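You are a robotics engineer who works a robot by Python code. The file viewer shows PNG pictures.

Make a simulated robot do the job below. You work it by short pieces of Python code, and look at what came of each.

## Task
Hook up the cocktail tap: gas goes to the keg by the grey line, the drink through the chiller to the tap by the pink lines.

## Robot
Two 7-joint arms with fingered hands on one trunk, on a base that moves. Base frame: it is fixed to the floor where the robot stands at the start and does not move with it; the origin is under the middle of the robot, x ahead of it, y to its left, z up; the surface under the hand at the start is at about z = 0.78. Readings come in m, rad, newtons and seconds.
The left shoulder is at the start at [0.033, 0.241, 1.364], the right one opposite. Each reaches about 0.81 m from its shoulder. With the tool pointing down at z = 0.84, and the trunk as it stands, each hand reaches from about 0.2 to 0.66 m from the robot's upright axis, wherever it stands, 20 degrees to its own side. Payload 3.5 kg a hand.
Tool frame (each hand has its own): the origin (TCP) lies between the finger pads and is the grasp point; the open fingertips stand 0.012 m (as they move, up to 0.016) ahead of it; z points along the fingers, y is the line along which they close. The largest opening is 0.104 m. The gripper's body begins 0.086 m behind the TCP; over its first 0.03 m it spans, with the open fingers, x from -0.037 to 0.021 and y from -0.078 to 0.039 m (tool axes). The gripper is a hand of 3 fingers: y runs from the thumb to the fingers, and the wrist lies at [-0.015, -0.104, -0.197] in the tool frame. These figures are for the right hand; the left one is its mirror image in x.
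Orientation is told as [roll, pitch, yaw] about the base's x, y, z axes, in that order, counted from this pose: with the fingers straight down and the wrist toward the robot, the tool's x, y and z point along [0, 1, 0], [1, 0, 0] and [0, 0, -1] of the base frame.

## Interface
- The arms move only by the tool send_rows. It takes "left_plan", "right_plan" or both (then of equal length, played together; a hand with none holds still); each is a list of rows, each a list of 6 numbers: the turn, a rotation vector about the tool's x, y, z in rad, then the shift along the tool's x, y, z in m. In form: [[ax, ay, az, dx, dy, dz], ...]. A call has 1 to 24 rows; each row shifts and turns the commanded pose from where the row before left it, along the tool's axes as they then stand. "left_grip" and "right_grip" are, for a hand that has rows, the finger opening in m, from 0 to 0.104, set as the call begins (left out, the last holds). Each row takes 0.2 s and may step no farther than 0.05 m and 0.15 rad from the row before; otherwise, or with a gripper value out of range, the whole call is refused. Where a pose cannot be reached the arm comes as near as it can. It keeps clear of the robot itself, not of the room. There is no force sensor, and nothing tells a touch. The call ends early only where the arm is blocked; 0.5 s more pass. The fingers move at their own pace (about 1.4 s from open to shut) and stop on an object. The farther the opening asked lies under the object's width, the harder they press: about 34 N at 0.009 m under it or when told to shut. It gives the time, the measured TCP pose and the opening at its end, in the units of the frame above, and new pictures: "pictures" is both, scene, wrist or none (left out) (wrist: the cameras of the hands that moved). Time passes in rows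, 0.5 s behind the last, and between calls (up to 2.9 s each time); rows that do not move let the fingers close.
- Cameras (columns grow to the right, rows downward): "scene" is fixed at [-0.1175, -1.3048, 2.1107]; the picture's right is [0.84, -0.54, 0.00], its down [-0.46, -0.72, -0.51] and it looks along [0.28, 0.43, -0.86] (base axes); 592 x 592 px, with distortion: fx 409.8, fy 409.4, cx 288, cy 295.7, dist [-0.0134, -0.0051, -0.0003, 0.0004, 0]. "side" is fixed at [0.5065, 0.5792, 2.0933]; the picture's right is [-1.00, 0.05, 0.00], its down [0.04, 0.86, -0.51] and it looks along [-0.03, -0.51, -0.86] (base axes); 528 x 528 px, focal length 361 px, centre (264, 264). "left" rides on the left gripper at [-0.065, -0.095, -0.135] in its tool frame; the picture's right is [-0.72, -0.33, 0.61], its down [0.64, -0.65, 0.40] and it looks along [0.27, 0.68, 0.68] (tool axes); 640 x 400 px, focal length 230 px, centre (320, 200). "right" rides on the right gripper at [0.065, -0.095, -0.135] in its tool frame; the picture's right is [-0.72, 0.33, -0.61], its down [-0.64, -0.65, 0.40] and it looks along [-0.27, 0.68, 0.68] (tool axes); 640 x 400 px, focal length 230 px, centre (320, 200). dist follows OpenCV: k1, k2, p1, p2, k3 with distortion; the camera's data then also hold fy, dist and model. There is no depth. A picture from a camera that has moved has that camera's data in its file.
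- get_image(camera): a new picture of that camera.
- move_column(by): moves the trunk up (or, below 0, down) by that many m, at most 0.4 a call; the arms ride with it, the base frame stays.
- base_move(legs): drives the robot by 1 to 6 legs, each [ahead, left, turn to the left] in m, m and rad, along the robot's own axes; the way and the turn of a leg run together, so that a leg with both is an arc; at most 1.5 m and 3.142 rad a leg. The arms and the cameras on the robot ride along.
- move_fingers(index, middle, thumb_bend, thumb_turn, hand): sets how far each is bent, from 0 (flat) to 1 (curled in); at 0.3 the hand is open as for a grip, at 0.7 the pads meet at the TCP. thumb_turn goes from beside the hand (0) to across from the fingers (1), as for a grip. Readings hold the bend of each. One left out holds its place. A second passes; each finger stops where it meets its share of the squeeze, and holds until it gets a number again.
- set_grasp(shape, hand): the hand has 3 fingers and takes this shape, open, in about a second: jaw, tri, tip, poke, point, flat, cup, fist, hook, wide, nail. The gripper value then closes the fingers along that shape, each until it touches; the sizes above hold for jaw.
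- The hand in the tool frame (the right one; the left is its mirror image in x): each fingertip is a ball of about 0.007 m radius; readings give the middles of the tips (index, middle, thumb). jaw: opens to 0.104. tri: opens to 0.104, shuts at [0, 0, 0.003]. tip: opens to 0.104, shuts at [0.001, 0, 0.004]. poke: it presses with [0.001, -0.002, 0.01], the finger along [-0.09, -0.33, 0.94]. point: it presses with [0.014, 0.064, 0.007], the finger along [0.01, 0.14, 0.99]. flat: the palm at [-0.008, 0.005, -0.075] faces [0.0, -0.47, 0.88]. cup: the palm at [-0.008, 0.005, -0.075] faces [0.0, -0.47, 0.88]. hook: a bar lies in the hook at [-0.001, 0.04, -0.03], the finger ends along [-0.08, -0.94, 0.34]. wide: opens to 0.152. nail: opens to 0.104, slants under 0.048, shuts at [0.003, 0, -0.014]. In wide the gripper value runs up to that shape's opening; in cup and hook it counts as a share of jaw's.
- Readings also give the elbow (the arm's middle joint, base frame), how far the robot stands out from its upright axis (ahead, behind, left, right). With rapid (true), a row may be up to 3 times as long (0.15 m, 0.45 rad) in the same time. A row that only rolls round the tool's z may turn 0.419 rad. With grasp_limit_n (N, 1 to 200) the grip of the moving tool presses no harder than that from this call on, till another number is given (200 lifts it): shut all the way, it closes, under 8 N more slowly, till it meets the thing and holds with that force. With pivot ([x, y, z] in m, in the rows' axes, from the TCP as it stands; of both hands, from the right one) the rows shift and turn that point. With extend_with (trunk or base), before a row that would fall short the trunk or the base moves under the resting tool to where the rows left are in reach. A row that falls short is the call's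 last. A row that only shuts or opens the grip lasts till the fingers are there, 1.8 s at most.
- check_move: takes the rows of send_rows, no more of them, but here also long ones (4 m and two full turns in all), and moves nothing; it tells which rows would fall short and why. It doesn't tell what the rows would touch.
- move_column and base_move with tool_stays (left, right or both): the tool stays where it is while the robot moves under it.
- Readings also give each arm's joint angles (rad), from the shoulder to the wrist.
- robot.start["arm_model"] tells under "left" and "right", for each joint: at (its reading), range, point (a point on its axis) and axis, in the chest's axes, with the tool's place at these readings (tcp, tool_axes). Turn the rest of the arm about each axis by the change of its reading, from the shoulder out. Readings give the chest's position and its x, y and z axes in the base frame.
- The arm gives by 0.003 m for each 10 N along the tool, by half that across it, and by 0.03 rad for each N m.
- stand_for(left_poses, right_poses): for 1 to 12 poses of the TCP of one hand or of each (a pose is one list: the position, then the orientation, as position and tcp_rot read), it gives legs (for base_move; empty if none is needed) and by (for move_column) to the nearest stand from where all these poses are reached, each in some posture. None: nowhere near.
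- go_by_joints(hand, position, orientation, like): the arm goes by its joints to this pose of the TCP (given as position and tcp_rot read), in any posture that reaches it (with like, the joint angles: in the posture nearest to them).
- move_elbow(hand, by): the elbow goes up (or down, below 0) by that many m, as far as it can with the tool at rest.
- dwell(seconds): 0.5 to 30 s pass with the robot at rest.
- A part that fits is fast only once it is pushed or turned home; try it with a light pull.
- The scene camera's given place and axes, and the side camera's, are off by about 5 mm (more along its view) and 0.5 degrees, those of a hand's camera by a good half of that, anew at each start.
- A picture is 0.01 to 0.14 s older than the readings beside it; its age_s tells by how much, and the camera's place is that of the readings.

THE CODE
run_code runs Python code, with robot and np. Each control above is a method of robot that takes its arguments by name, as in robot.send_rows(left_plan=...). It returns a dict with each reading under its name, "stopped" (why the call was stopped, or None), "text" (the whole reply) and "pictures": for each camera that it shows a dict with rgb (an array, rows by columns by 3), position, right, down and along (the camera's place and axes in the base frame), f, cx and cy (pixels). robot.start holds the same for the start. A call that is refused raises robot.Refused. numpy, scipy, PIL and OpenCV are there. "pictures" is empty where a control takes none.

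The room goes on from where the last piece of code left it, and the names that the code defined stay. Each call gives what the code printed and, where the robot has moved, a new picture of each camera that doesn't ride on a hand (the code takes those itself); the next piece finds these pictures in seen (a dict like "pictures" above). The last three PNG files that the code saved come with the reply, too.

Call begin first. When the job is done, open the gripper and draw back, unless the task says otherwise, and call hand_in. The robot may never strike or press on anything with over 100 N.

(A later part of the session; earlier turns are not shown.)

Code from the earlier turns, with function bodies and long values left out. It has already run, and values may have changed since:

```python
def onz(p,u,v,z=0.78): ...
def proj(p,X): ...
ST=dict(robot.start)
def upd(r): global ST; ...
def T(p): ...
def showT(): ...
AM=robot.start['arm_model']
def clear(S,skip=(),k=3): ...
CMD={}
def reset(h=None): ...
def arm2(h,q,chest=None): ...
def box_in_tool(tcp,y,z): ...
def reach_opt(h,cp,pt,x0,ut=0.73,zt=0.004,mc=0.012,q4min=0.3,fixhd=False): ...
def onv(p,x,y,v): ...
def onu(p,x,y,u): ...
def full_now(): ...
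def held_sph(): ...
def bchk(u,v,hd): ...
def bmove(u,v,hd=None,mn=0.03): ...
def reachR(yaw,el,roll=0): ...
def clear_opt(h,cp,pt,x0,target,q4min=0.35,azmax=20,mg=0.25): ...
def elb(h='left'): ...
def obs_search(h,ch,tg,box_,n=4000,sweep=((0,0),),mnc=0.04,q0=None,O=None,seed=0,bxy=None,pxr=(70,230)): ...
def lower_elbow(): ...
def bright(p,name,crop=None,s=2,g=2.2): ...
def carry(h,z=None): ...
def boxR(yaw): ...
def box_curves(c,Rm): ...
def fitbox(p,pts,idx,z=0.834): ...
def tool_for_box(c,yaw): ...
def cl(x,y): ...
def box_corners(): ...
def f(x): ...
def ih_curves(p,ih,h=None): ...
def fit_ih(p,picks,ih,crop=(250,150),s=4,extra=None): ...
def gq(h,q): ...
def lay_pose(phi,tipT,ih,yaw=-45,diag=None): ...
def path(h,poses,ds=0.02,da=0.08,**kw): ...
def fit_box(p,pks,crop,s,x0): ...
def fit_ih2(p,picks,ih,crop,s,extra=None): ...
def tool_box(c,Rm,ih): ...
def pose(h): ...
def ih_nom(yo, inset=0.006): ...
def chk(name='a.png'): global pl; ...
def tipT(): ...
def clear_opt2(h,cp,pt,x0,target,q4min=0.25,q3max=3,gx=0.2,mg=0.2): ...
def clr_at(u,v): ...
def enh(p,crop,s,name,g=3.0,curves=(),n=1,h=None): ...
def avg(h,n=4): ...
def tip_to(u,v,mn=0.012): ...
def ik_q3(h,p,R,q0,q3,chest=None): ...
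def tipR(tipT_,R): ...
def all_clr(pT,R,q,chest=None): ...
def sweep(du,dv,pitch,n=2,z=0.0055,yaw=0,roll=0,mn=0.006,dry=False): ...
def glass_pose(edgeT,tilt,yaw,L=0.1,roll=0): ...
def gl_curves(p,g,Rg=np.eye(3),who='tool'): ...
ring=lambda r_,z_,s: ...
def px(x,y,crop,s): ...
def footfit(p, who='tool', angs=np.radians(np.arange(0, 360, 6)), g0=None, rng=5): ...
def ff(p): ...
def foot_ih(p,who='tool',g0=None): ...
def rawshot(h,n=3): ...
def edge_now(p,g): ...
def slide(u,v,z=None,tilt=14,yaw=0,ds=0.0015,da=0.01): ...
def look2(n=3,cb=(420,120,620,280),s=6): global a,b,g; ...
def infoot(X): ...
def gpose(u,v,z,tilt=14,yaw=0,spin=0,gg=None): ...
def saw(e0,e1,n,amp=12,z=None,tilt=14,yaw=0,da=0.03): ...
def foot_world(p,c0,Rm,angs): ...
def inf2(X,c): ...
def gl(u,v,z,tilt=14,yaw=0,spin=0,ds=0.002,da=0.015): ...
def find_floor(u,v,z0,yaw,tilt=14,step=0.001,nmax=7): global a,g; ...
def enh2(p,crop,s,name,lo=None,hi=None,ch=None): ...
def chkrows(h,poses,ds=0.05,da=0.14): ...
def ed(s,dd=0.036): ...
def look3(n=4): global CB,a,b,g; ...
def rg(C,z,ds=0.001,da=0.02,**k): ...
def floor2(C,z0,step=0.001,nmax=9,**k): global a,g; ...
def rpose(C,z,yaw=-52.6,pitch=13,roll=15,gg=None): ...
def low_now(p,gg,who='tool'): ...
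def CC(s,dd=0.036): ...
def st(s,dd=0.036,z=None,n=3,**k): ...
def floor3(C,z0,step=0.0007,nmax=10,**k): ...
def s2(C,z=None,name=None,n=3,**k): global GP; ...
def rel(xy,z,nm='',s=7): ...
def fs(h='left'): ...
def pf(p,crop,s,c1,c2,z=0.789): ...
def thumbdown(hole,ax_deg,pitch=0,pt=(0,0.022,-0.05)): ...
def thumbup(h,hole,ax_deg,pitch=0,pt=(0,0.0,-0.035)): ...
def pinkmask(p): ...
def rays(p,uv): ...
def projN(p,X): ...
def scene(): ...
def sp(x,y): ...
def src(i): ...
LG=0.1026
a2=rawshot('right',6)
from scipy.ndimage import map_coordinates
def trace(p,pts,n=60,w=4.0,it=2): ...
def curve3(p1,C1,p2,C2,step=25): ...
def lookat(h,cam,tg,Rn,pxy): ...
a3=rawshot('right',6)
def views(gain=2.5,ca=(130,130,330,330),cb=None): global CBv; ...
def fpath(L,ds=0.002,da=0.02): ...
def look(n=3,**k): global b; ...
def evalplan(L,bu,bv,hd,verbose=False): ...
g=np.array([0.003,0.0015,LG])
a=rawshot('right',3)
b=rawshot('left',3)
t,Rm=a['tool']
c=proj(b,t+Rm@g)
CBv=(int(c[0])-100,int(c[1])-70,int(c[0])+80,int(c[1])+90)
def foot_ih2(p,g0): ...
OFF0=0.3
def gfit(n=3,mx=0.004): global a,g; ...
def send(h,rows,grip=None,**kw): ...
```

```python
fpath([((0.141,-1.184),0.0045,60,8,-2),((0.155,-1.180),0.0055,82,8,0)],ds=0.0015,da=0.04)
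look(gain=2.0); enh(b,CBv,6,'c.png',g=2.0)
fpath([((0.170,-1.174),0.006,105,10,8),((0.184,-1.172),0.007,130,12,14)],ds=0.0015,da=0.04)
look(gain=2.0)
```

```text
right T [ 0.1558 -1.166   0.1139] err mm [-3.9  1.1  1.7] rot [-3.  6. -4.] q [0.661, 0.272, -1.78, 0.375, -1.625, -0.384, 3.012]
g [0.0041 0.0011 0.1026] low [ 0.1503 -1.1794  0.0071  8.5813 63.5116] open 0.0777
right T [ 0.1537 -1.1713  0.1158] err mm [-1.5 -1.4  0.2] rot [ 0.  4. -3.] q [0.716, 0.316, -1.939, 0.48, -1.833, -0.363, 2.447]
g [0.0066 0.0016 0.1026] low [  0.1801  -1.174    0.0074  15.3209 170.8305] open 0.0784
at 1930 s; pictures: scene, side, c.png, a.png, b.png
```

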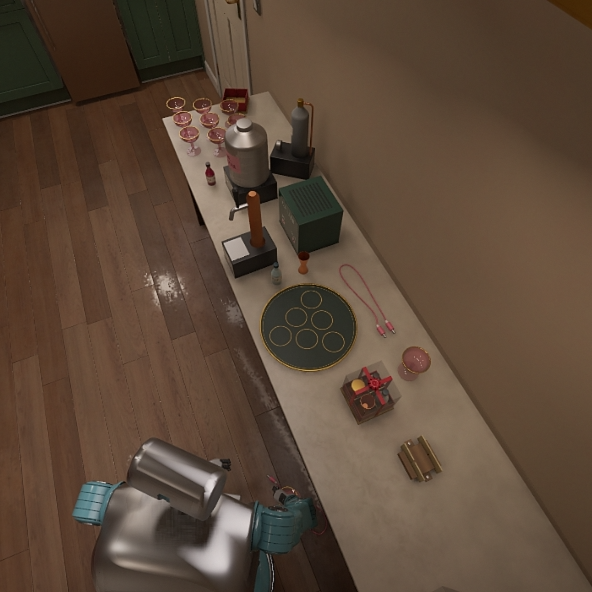

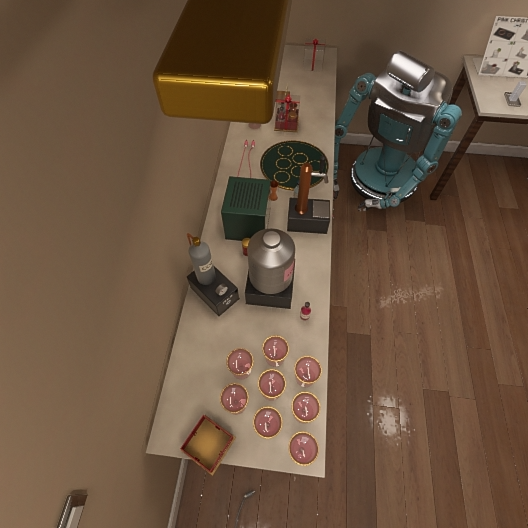

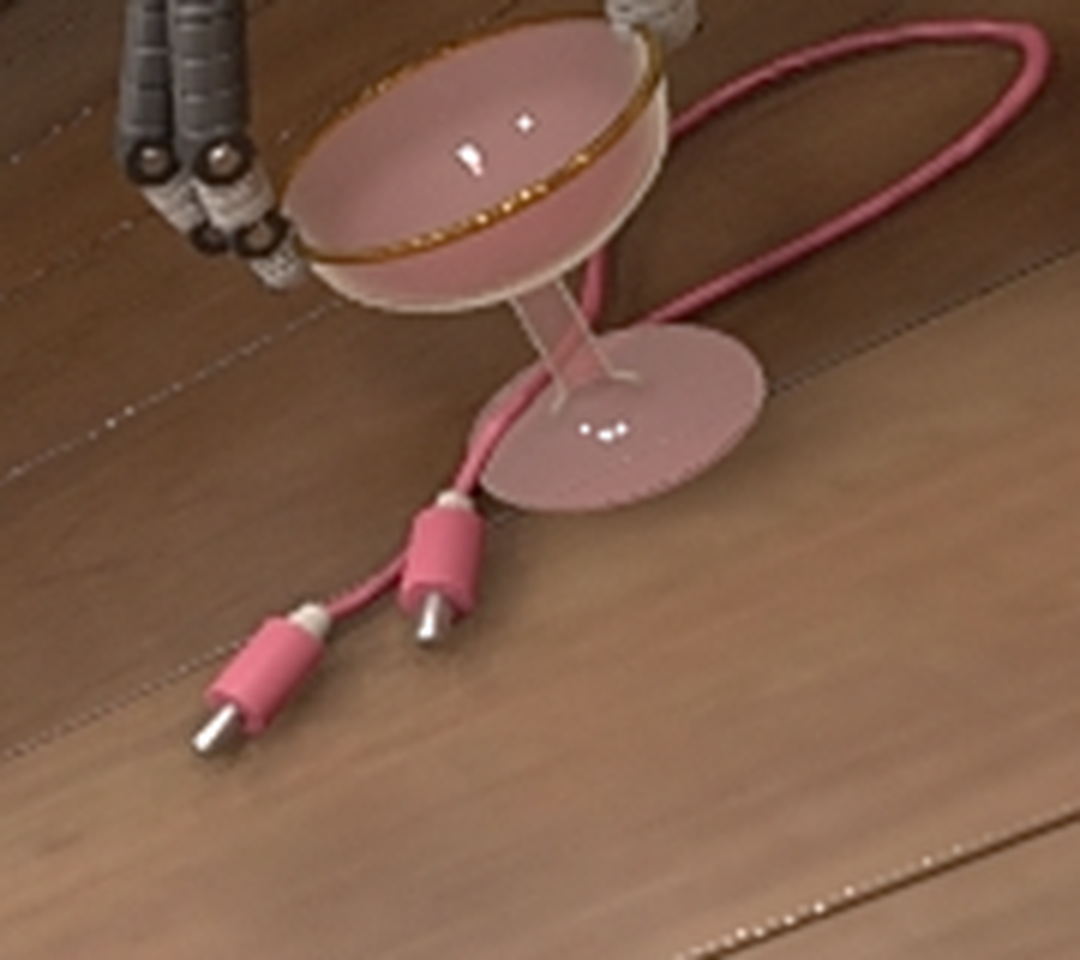

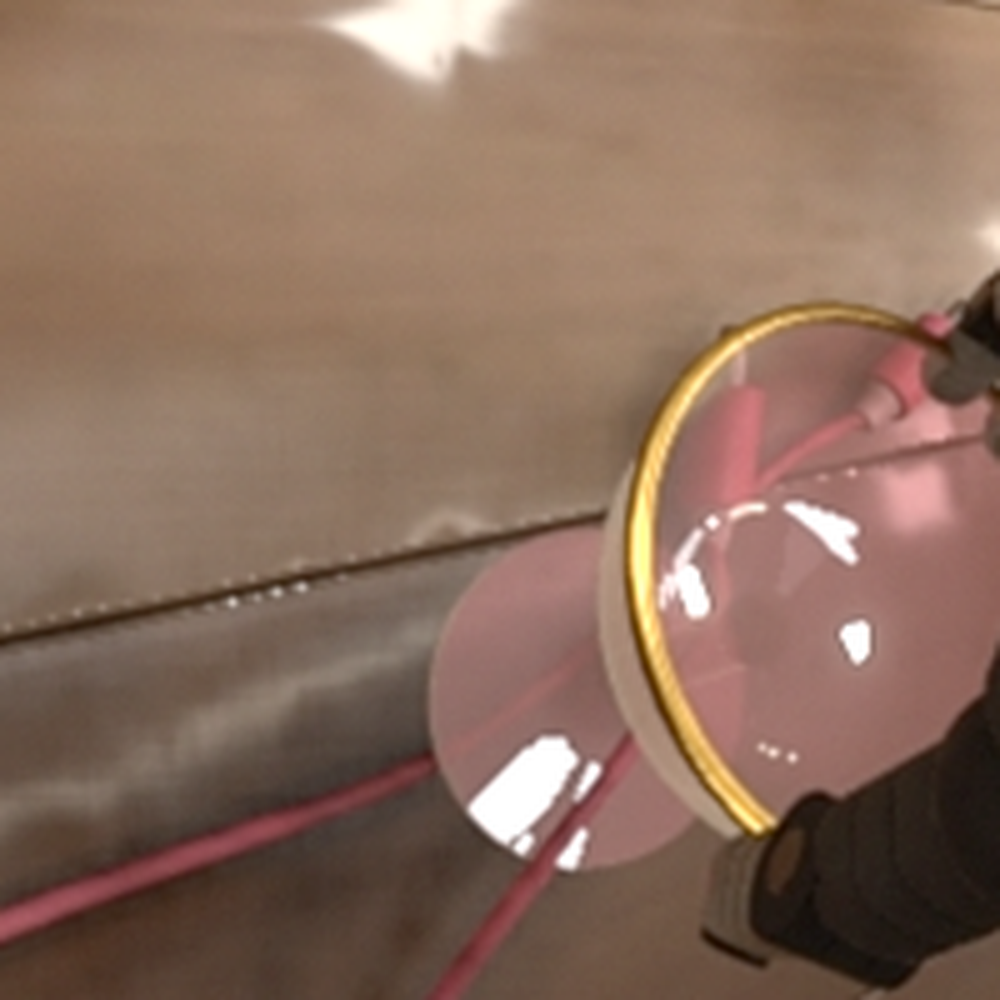

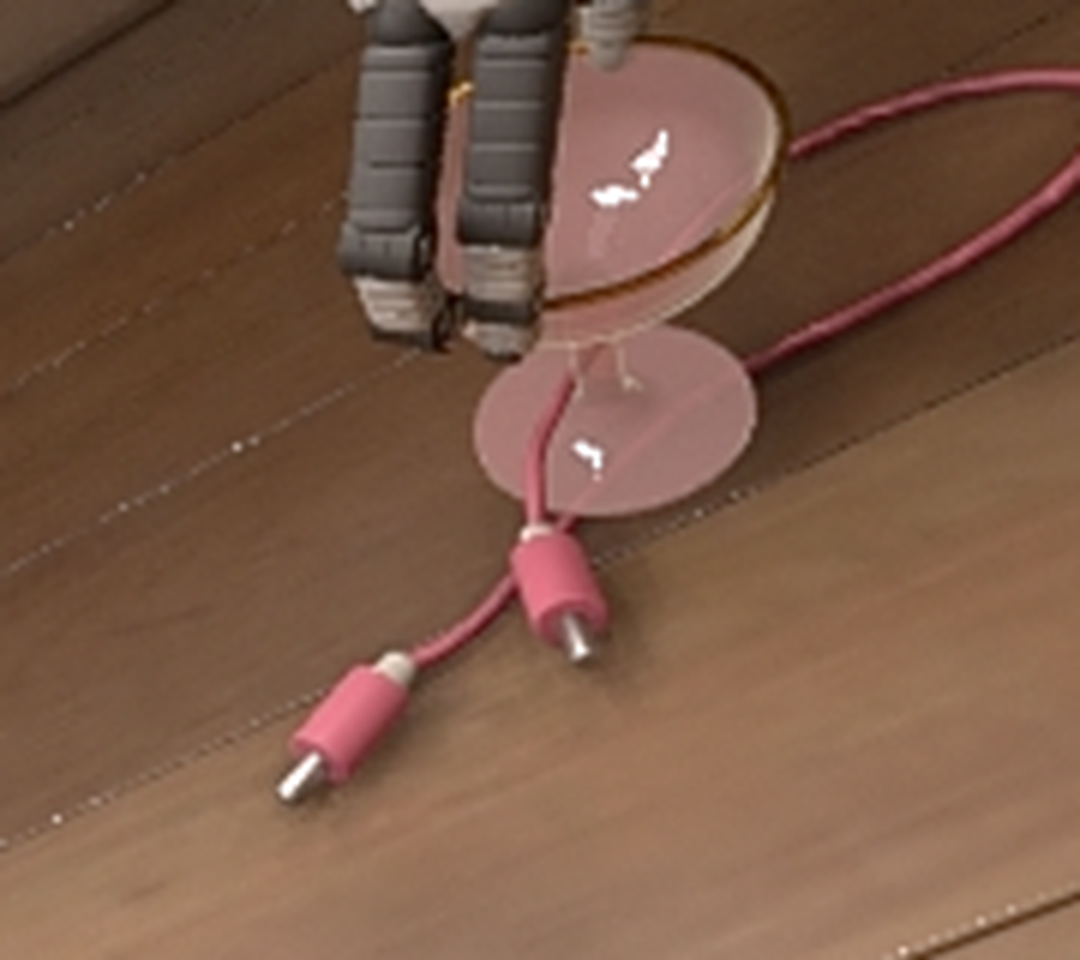

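```python
showT(); print(clear(arm2('right',ST['right_joint angles']),skip=('pline',)))
enh(a,(0,100,400,400),3,'a.png',g=2.0); enh(b,(380,100,620,290),5,'b.png',g=2.0)
print(AM['right']['range'])
```

```text
left T [-0.0562 -0.9752  0.2092] rpy [-11.7 -20.2   8.3] open 0.0151 q [0.454, 0.079, -0.524, 0.7, -1.037, 0.595, 0.897] elb [-0.3428 -1.0251  0.5934]
right T [ 0.1539 -1.1711  0.1159] rpy [-13.9  11.7 128.4] open 0.0784 q [0.717, 0.316, -1.939, 0.482, -1.833, -0.363, 2.449] elb [ 0.1597 -1.2635  0.6068]
base (array([-0.2256, -1.3227]), 1.05) chest [-0.1397 -1.1768  0.9063] t 1929.9
[(0.025, 'table'), (0.0278, 'apron'), (0.2693, 'gift')]
[[-1.15192, 2.96706], [-0.40143, 2.56563], [-2.56563, 2.56563], [0.03491, 2.51327], [-2.86234, 2.86234], [-2.00713, 2.00713], [-3.00197, 3.00197]]
at 1930 s; pictures: a.png, b.png
```

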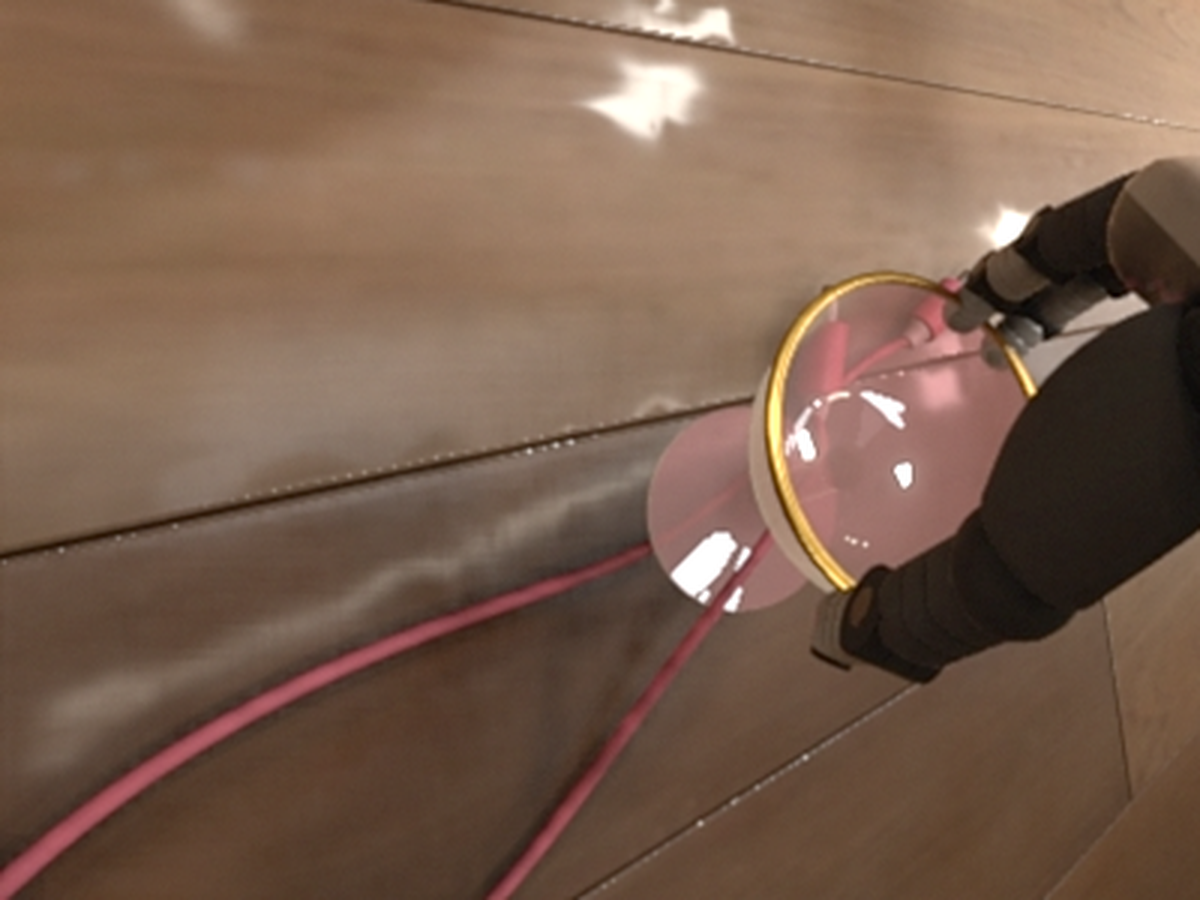

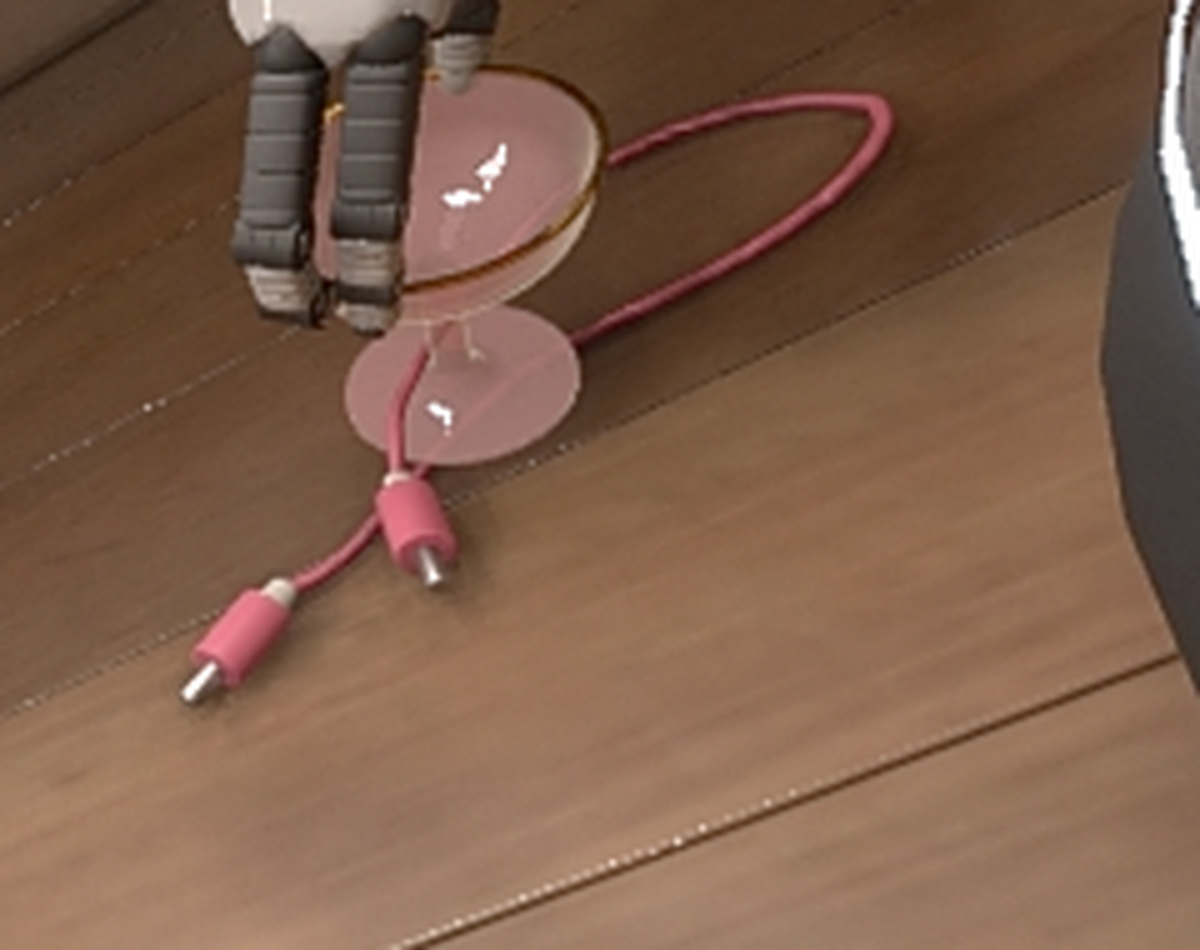

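```python
print([T(onz(a,*px(x,y,(0,100),3),z)).round(4).tolist() for x,y,z in [(765,540,0.025),(720,605,0.022),(640,715,0.008),(570,810,0.003),(495,895,0.003)]])
print([T(onz(b,*px(x,y,(380,100),5),0.003)).round(4).tolist() for x,y in [(615,160),(700,122),(790,102),(878,105),(850,180),(720,268),(580,340)]])
c0=[x.copy() if hasattr(x,'copy') else x for x in CMD['right']]
r=upd(robot.move_elbow(hand='right',by=-0.04)); print(r['text'][:300]); showT(); print(clear(arm2('right',ST['right_joint angles']),skip=('pline',)))
print(T(pose('right')[0]-c0[0]))
```

```text
[[0.1917, -1.1749, 0.025], [0.2082, -1.1923, 0.022], [0.2371, -1.2172, 0.008], [0.257, -1.2388, 0.003], [0.2688, -1.2596, 0.003]]
[[0.2825, -1.2984, 0.003], [0.2778, -1.3284, 0.003], [0.2608, -1.3488, 0.003], [0.2331, -1.3569, 0.003], [0.2019, -1.3219, 0.003], [0.1909, -1.2707, 0.003], [0.1899, -1.2221, 0.003]]
time: 1930.4
left_position: [-0.2185, -0.9521, 0.2092]
left_tcp_rot: [-0.204, -0.352, -0.023]
left_opening: 0.0151
left_shape: jaw
left_bend: [0.64, 0.64, 0.64, 1.0]
left_fingertips: [[-0.006, 0.0149, 0.0032], [0.0107, 0.0148, 0.0038], [-0.0001, -0.0158, 0.0032]]
left_joint angles: [0.454, 0.079, -0
left T [-0.0562 -0.9752  0.2092] rpy [-11.7 -20.2   8.3] open 0.0151 q [0.454, 0.079, -0.524, 0.7, -1.037, 0.595, 0.897] elb [-0.3428 -1.0251  0.5934]
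right T [ 0.1539 -1.1712  0.1159] rpy [-13.9  11.7 128.4] open 0.0784 q [0.716, 0.316, -1.939, 0.48, -1.833, -0.363, 2.447] elb [ 0.1597 -1.2635  0.6068]
base (array([-0.2256, -1.3227]), 1.05) chest [-0.1397 -1.1768  0.9063] t 1930.4
[(0.0251, 'table'), (0.028, 'apron'), (0.2695, 'gift')]
[-0.0013 -0.0013  0.0003]
at 1930 s; pictures: scene, side
```

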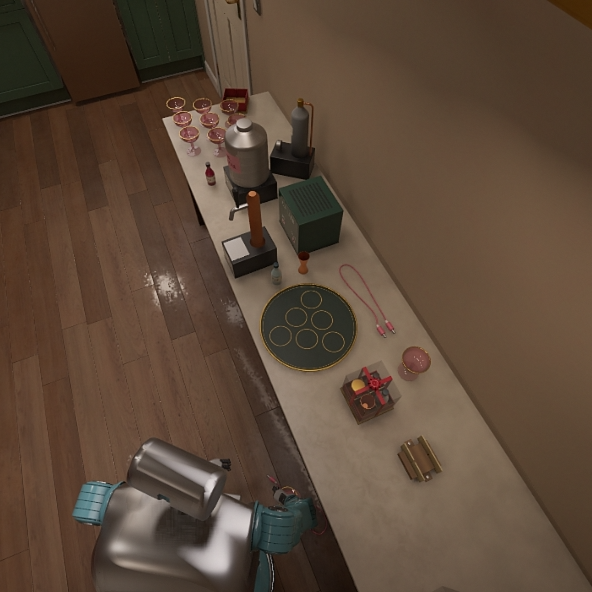

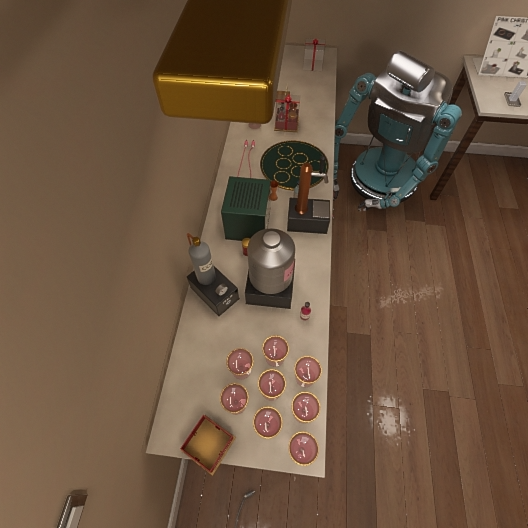

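```python
print(r['text'][-300:])
def armclr(): return clear(arm2('right',ST['right_joint angles']),skip=('pline',))[:2]
fpath([((0.211,-1.197),0.008,132,12,19)],ds=0.002,da=0.04)
look(gain=2.0); print(armclr(),ST['right_joint angles'])
```

```text
pproached as far as the arm can: row 1
trunk travel left (down, up): [0.0, 0.754]
robot x, y, heading: [-0.4436, -1.2664, 0.882]
stands out: [0.433, 0.24, 0.319, 0.378]
chest position: [-0.3345, -1.1369, 0.9063]
chest axes: [[0.5612, 0.6793, -0.4728], [-0.7709, 0.637, 0.0], [0.3012, 0.3645, 0.8812]]
right T [ 0.1772 -1.2004  0.1169] err mm [-0.6  0.1  0.1] rot [ 1. -0. -7.] q [0.648, 0.321, -1.95, 0.379, -1.859, -0.501, 2.428]
g [0.0085 0.0024 0.1026] low [   0.2077   -1.1979    0.0076   18.0836 -176.6335] open 0.0791
[(0.0307, 'table'), (0.0354, 'apron')] [0.648, 0.321, -1.95, 0.379, -1.859, -0.499, 2.428]
at 1935 s; pictures: scene, side, a.png, b.png
```

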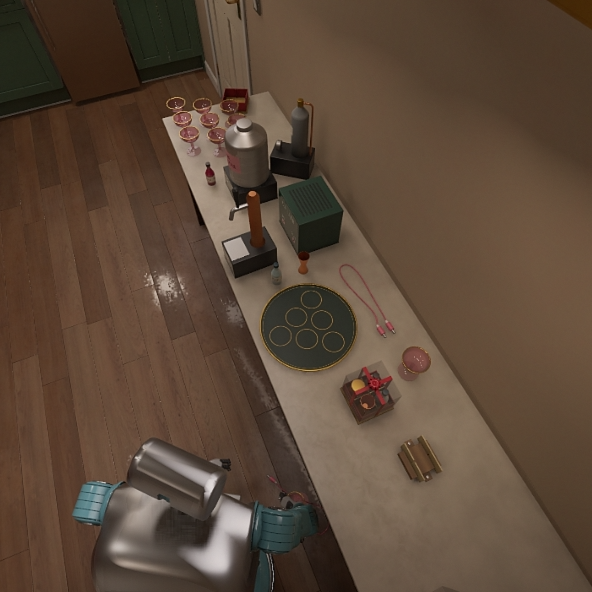

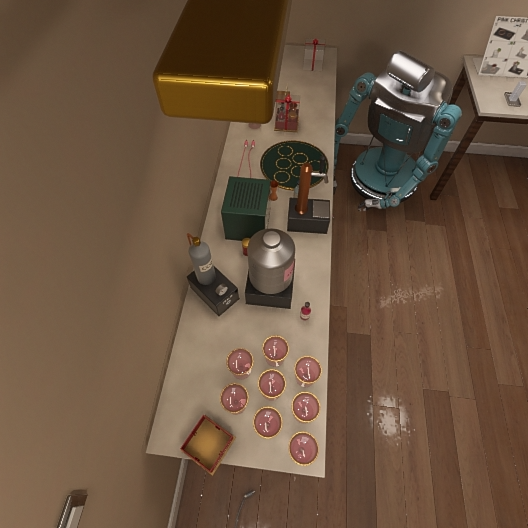

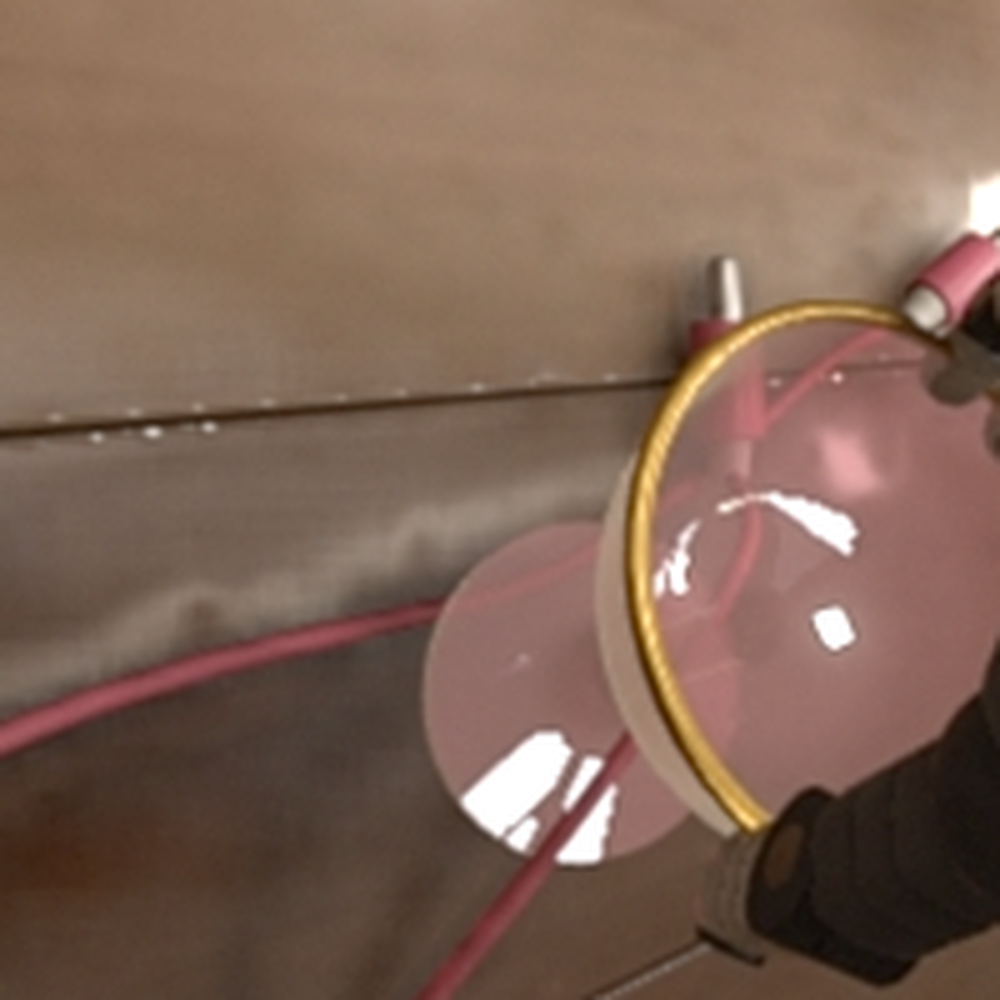

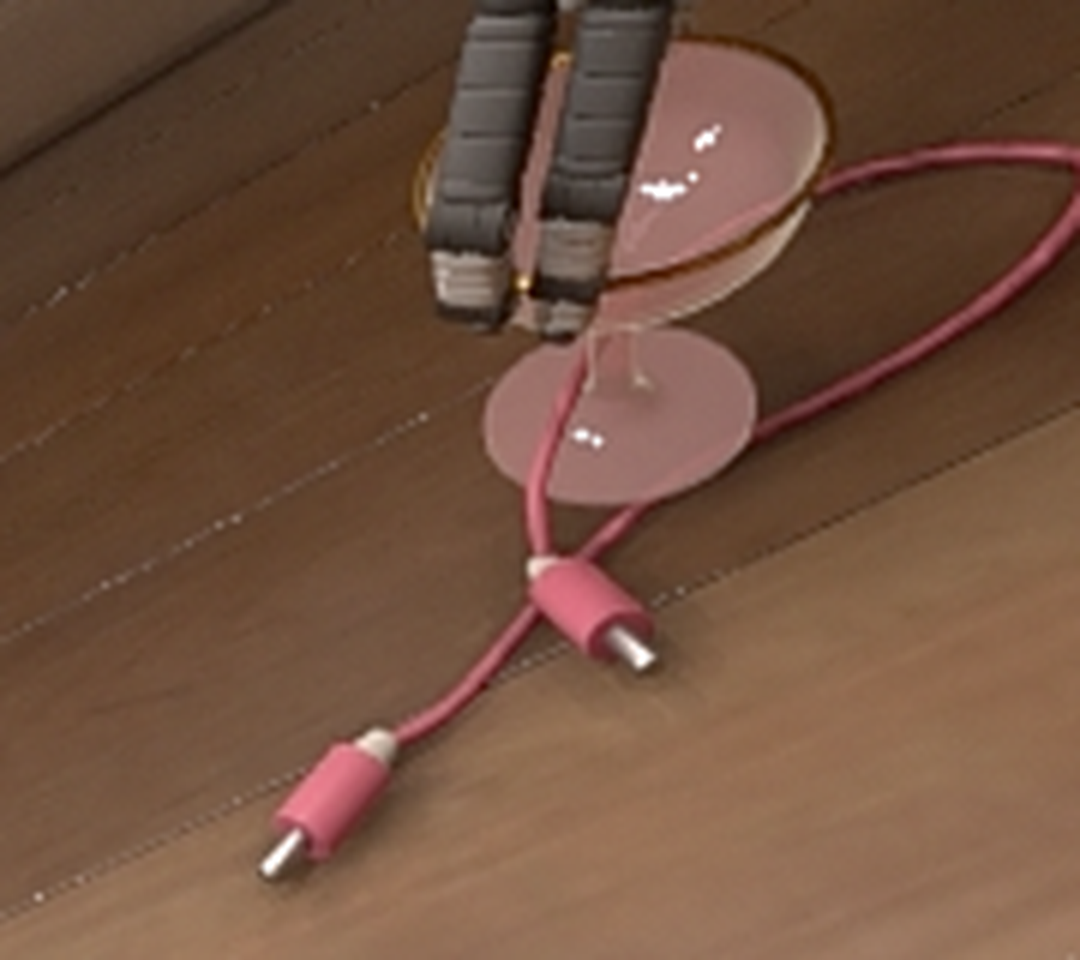

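```python
L=[((0.241,-1.229),0.012,136,13,21)]
print(chkrows('right',[rpose(c,z,yaw=y,pitch=p_,roll=r_) for c,z,y,p_,r_ in L])[:200])
fpath(L,ds=0.002,da=0.04)
look(gain=2.0); print(armclr(),ST['right_joint angles'])
```

```text
every row is in reach
right fingertips at the last pose, as now bent (base frame): [[-0.032, -1.218, 0.105], [-0.02, -1.208, 0.111], [0.023, -1.292, 0.128]]
right T [ 0.2052 -1.234   0.1225] err mm [-1.1  1.4  1.6] rot [-0.  6. -2.] q [0.627, 0.333, -2.182, 0.272, -1.78, -0.628, 2.508]
g [0.0099 0.003  0.1026] low [   0.2384   -1.2288    0.0134   19.2003 -171.6512] open 0.0791
[(0.0307, 'table'), (0.0354, 'apron')] [0.627, 0.333, -2.182, 0.271, -1.78, -0.628, 2.508]
at 1941 s; pictures: scene, side, a.png, b.png
```

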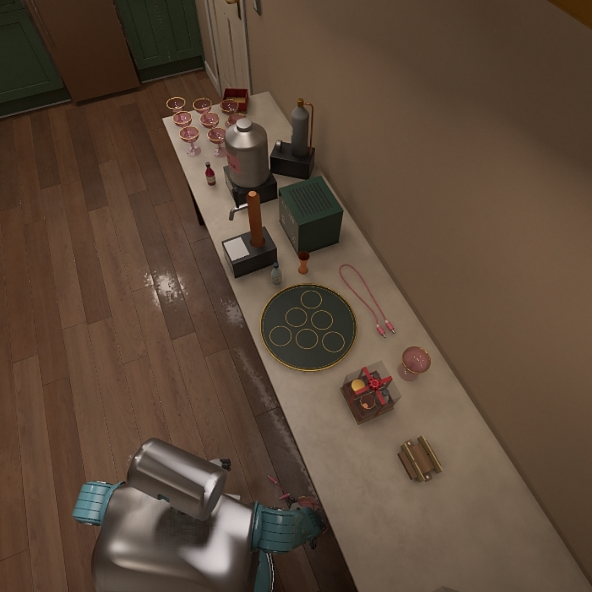

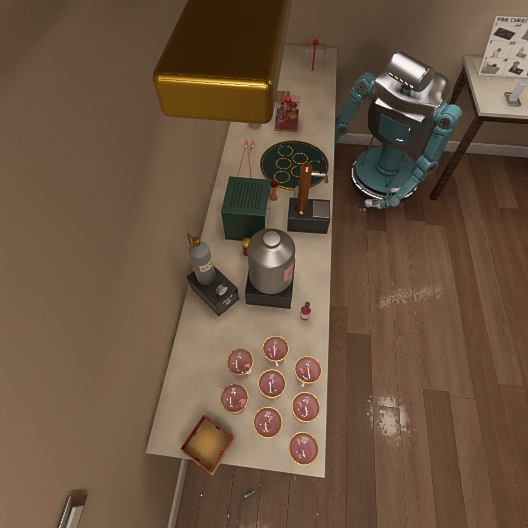

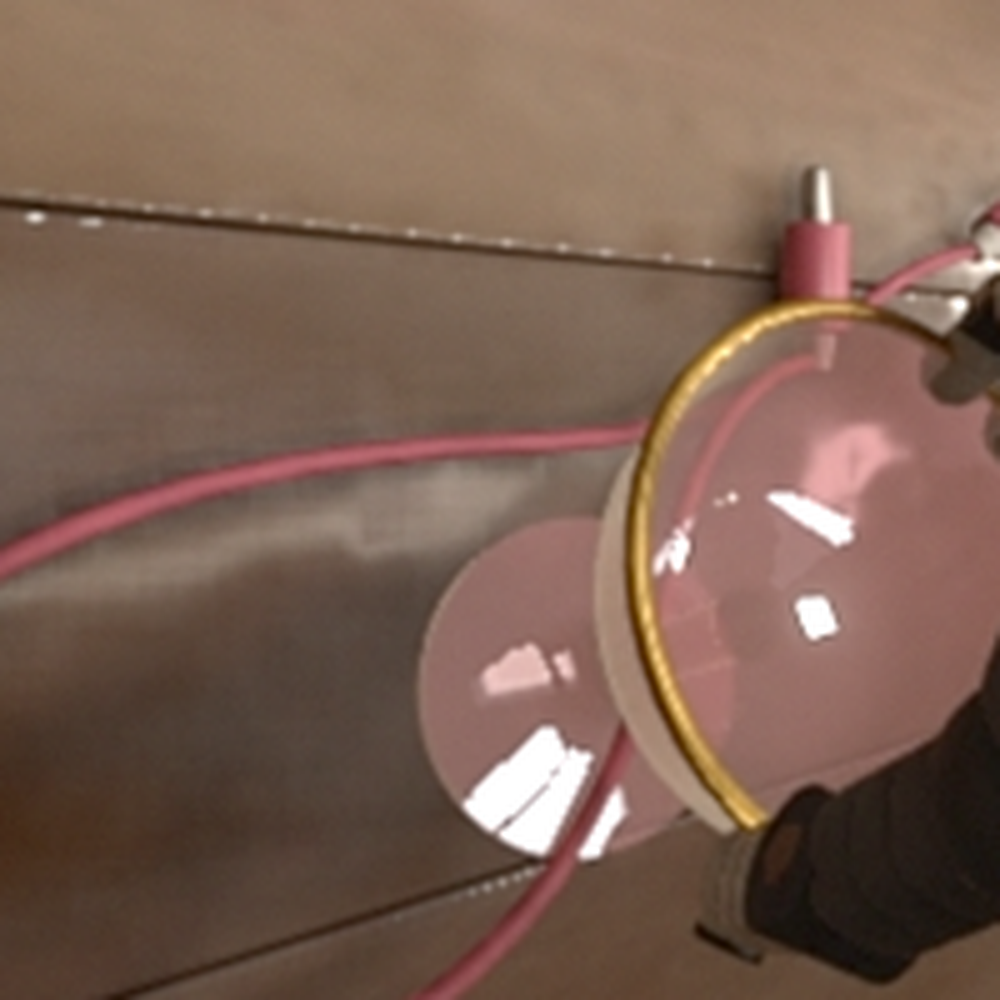

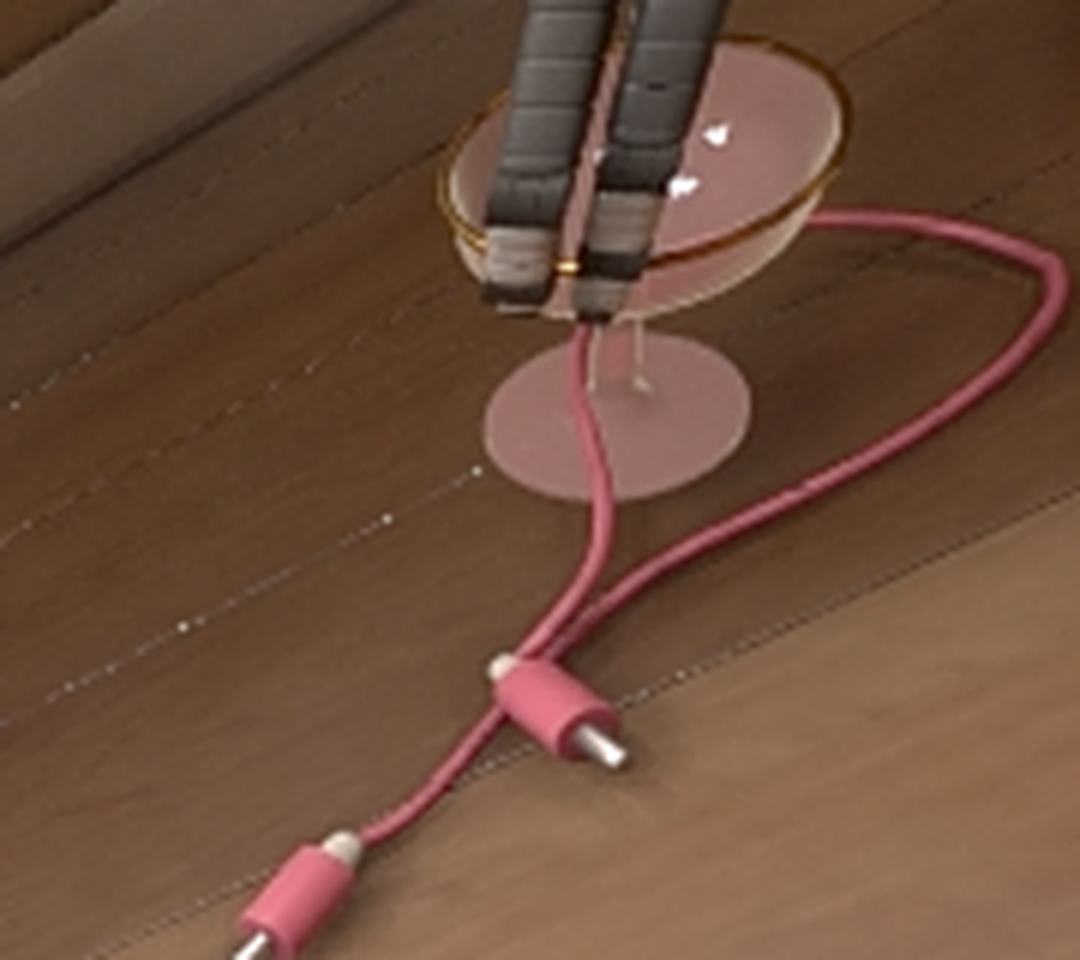

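```python
L=[((0.262,-1.262),0.018,136,14,20.5),((0.268,-1.298),0.024,136,15,19.5)]
print(chkrows('right',[rpose(c,z,yaw=y,pitch=p_,roll=r_) for c,z,y,p_,r_ in L])[:200])
fpath(L[:1],ds=0.002,da=0.04)
look(gain=2.0); print(armclr(),ST['right_joint angles'])
```

```text
every row is in reach
right fingertips at the last pose, as now bent (base frame): [[-0.016, -1.287, 0.115], [-0.003, -1.277, 0.121], [0.04, -1.359, 0.142]]
STOPPED short: right hand out of reach, approached as far as the arm can: row 1 (row 1: the arm is stretched; short by 0.004 m and 0.0 rad)
right T [ 0.2053 -1.234   0.1225] err mm [-22.6  31.9  -4.6] rot [17. 12. -1.] q [0.627, 0.333, -2.182, 0.271, -1.78, -0.628, 2.508]
g [0.0093 0.0028 0.1026] low [   0.2389   -1.2286    0.0135   19.5122 -171.4594] open 0.0798
[(0.0307, 'table'), (0.0354, 'apron')] [0.627, 0.333, -2.182, 0.271, -1.78, -0.628, 2.508]
at 1942 s; pictures: scene, side, a.png, b.png
```

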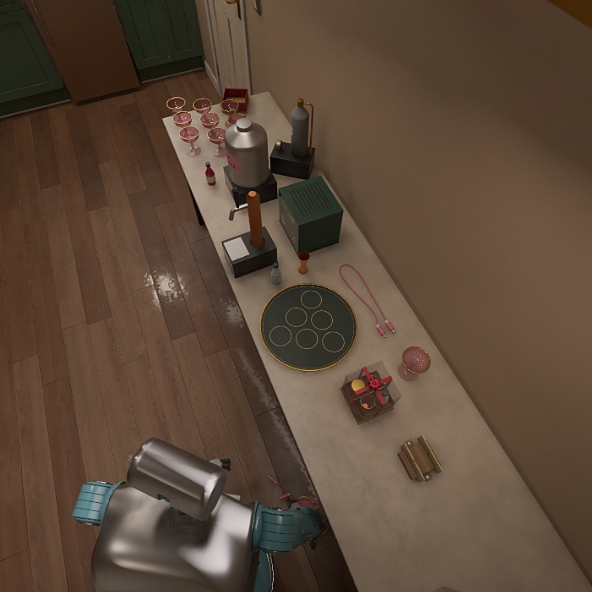

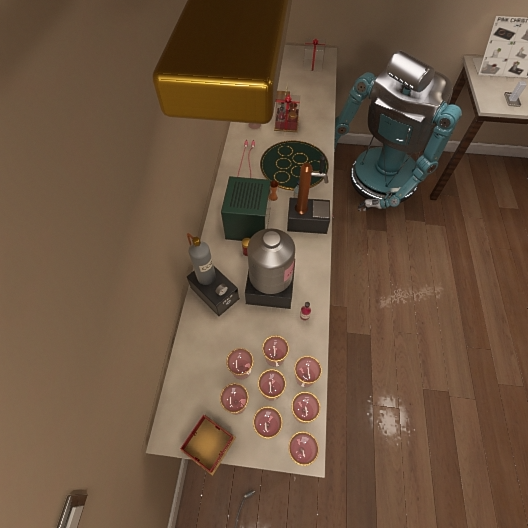

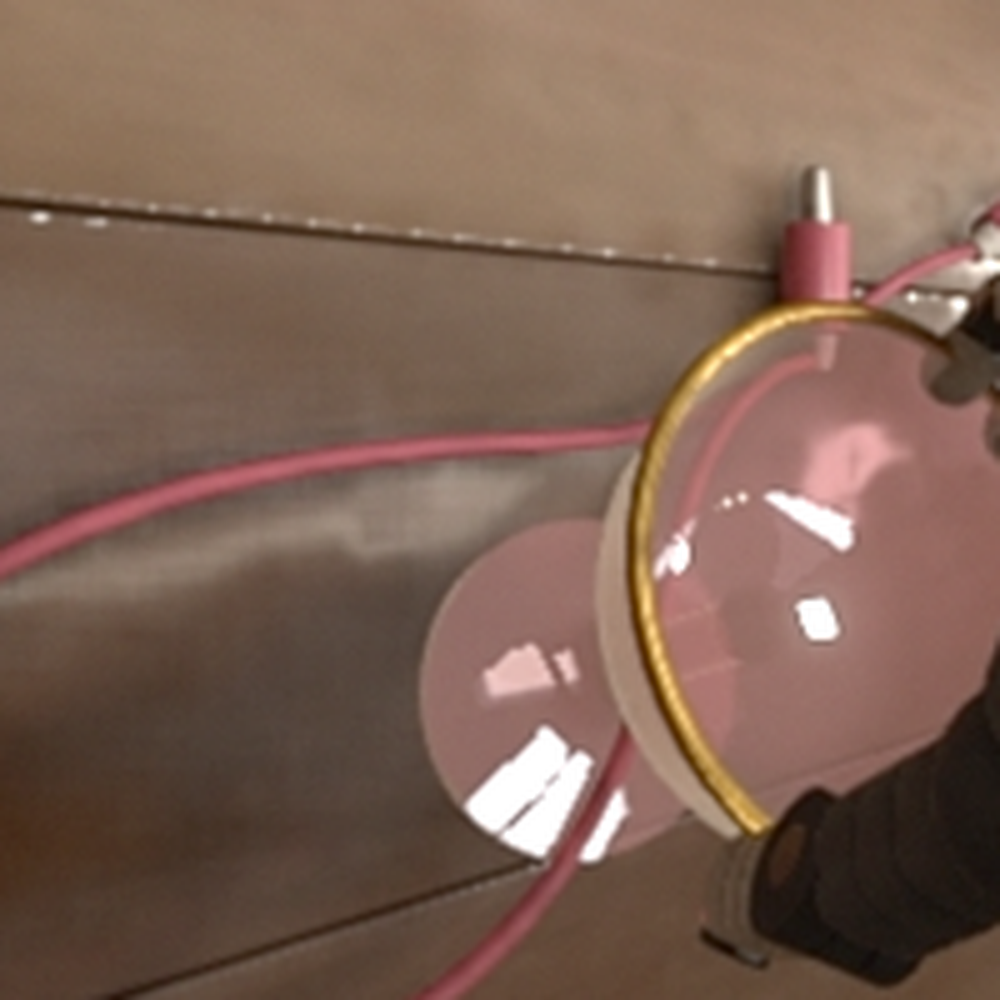

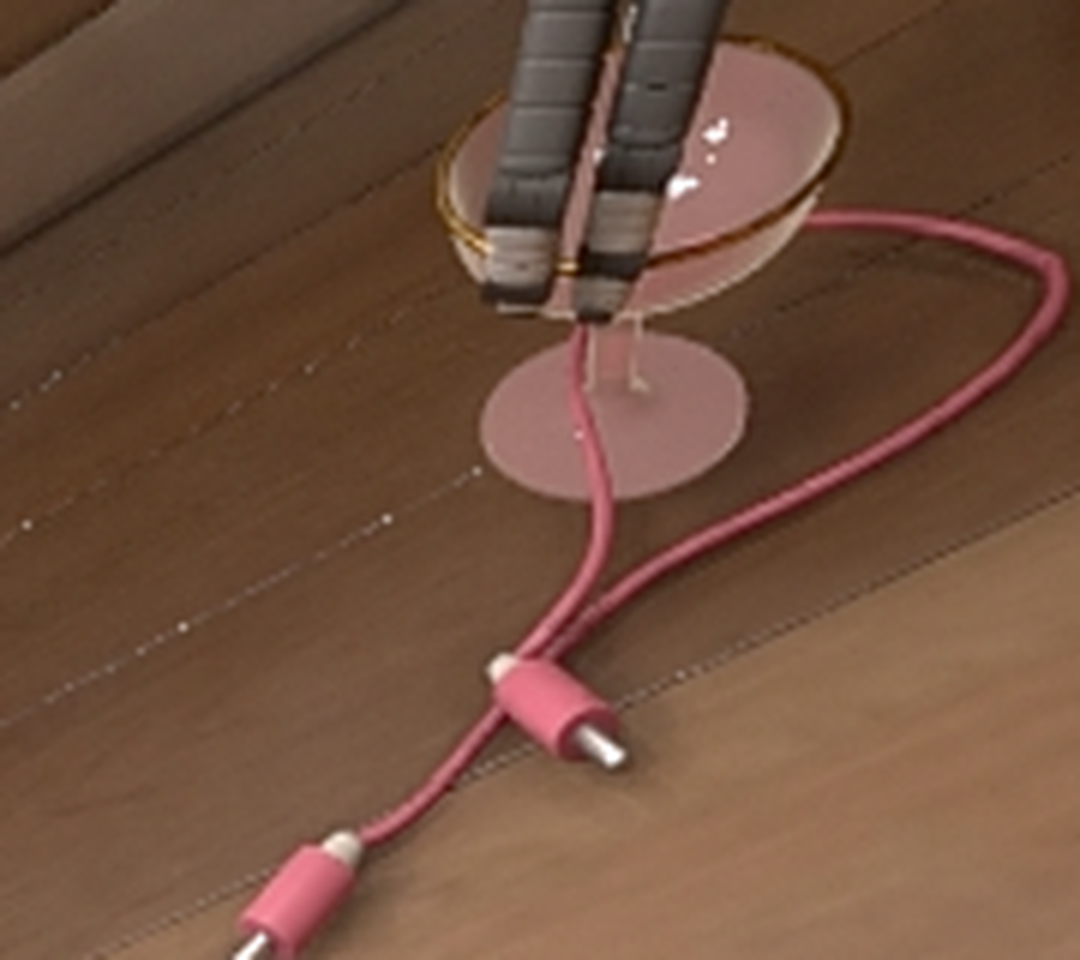

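```python
reset('right')
L=[((0.240,-1.232),0.018,136,14,20),((0.260,-1.262),0.022,136,15,19)]
fpath(L,ds=0.003,da=0.04)
look(gain=2.0); print(armclr(),ST['right_joint angles'])
```

```text
right T [ 0.2251 -1.2633  0.1308] err mm [-0.9 -0.4 -0.3] rot [4. 3. 8.] q [0.665, 0.468, -2.149, 0.471, -1.747, -0.597, 2.391]
g [0.0093 0.0026 0.1026] low [   0.2591   -1.2628    0.0213   19.6287 -178.8322] open 0.08
[(0.002, 'apron'), (0.0054, 'table')] [0.663, 0.468, -2.147, 0.471, -1.747, -0.597, 2.389]
at 1946 s; pictures: scene, side, a.png, b.png
```

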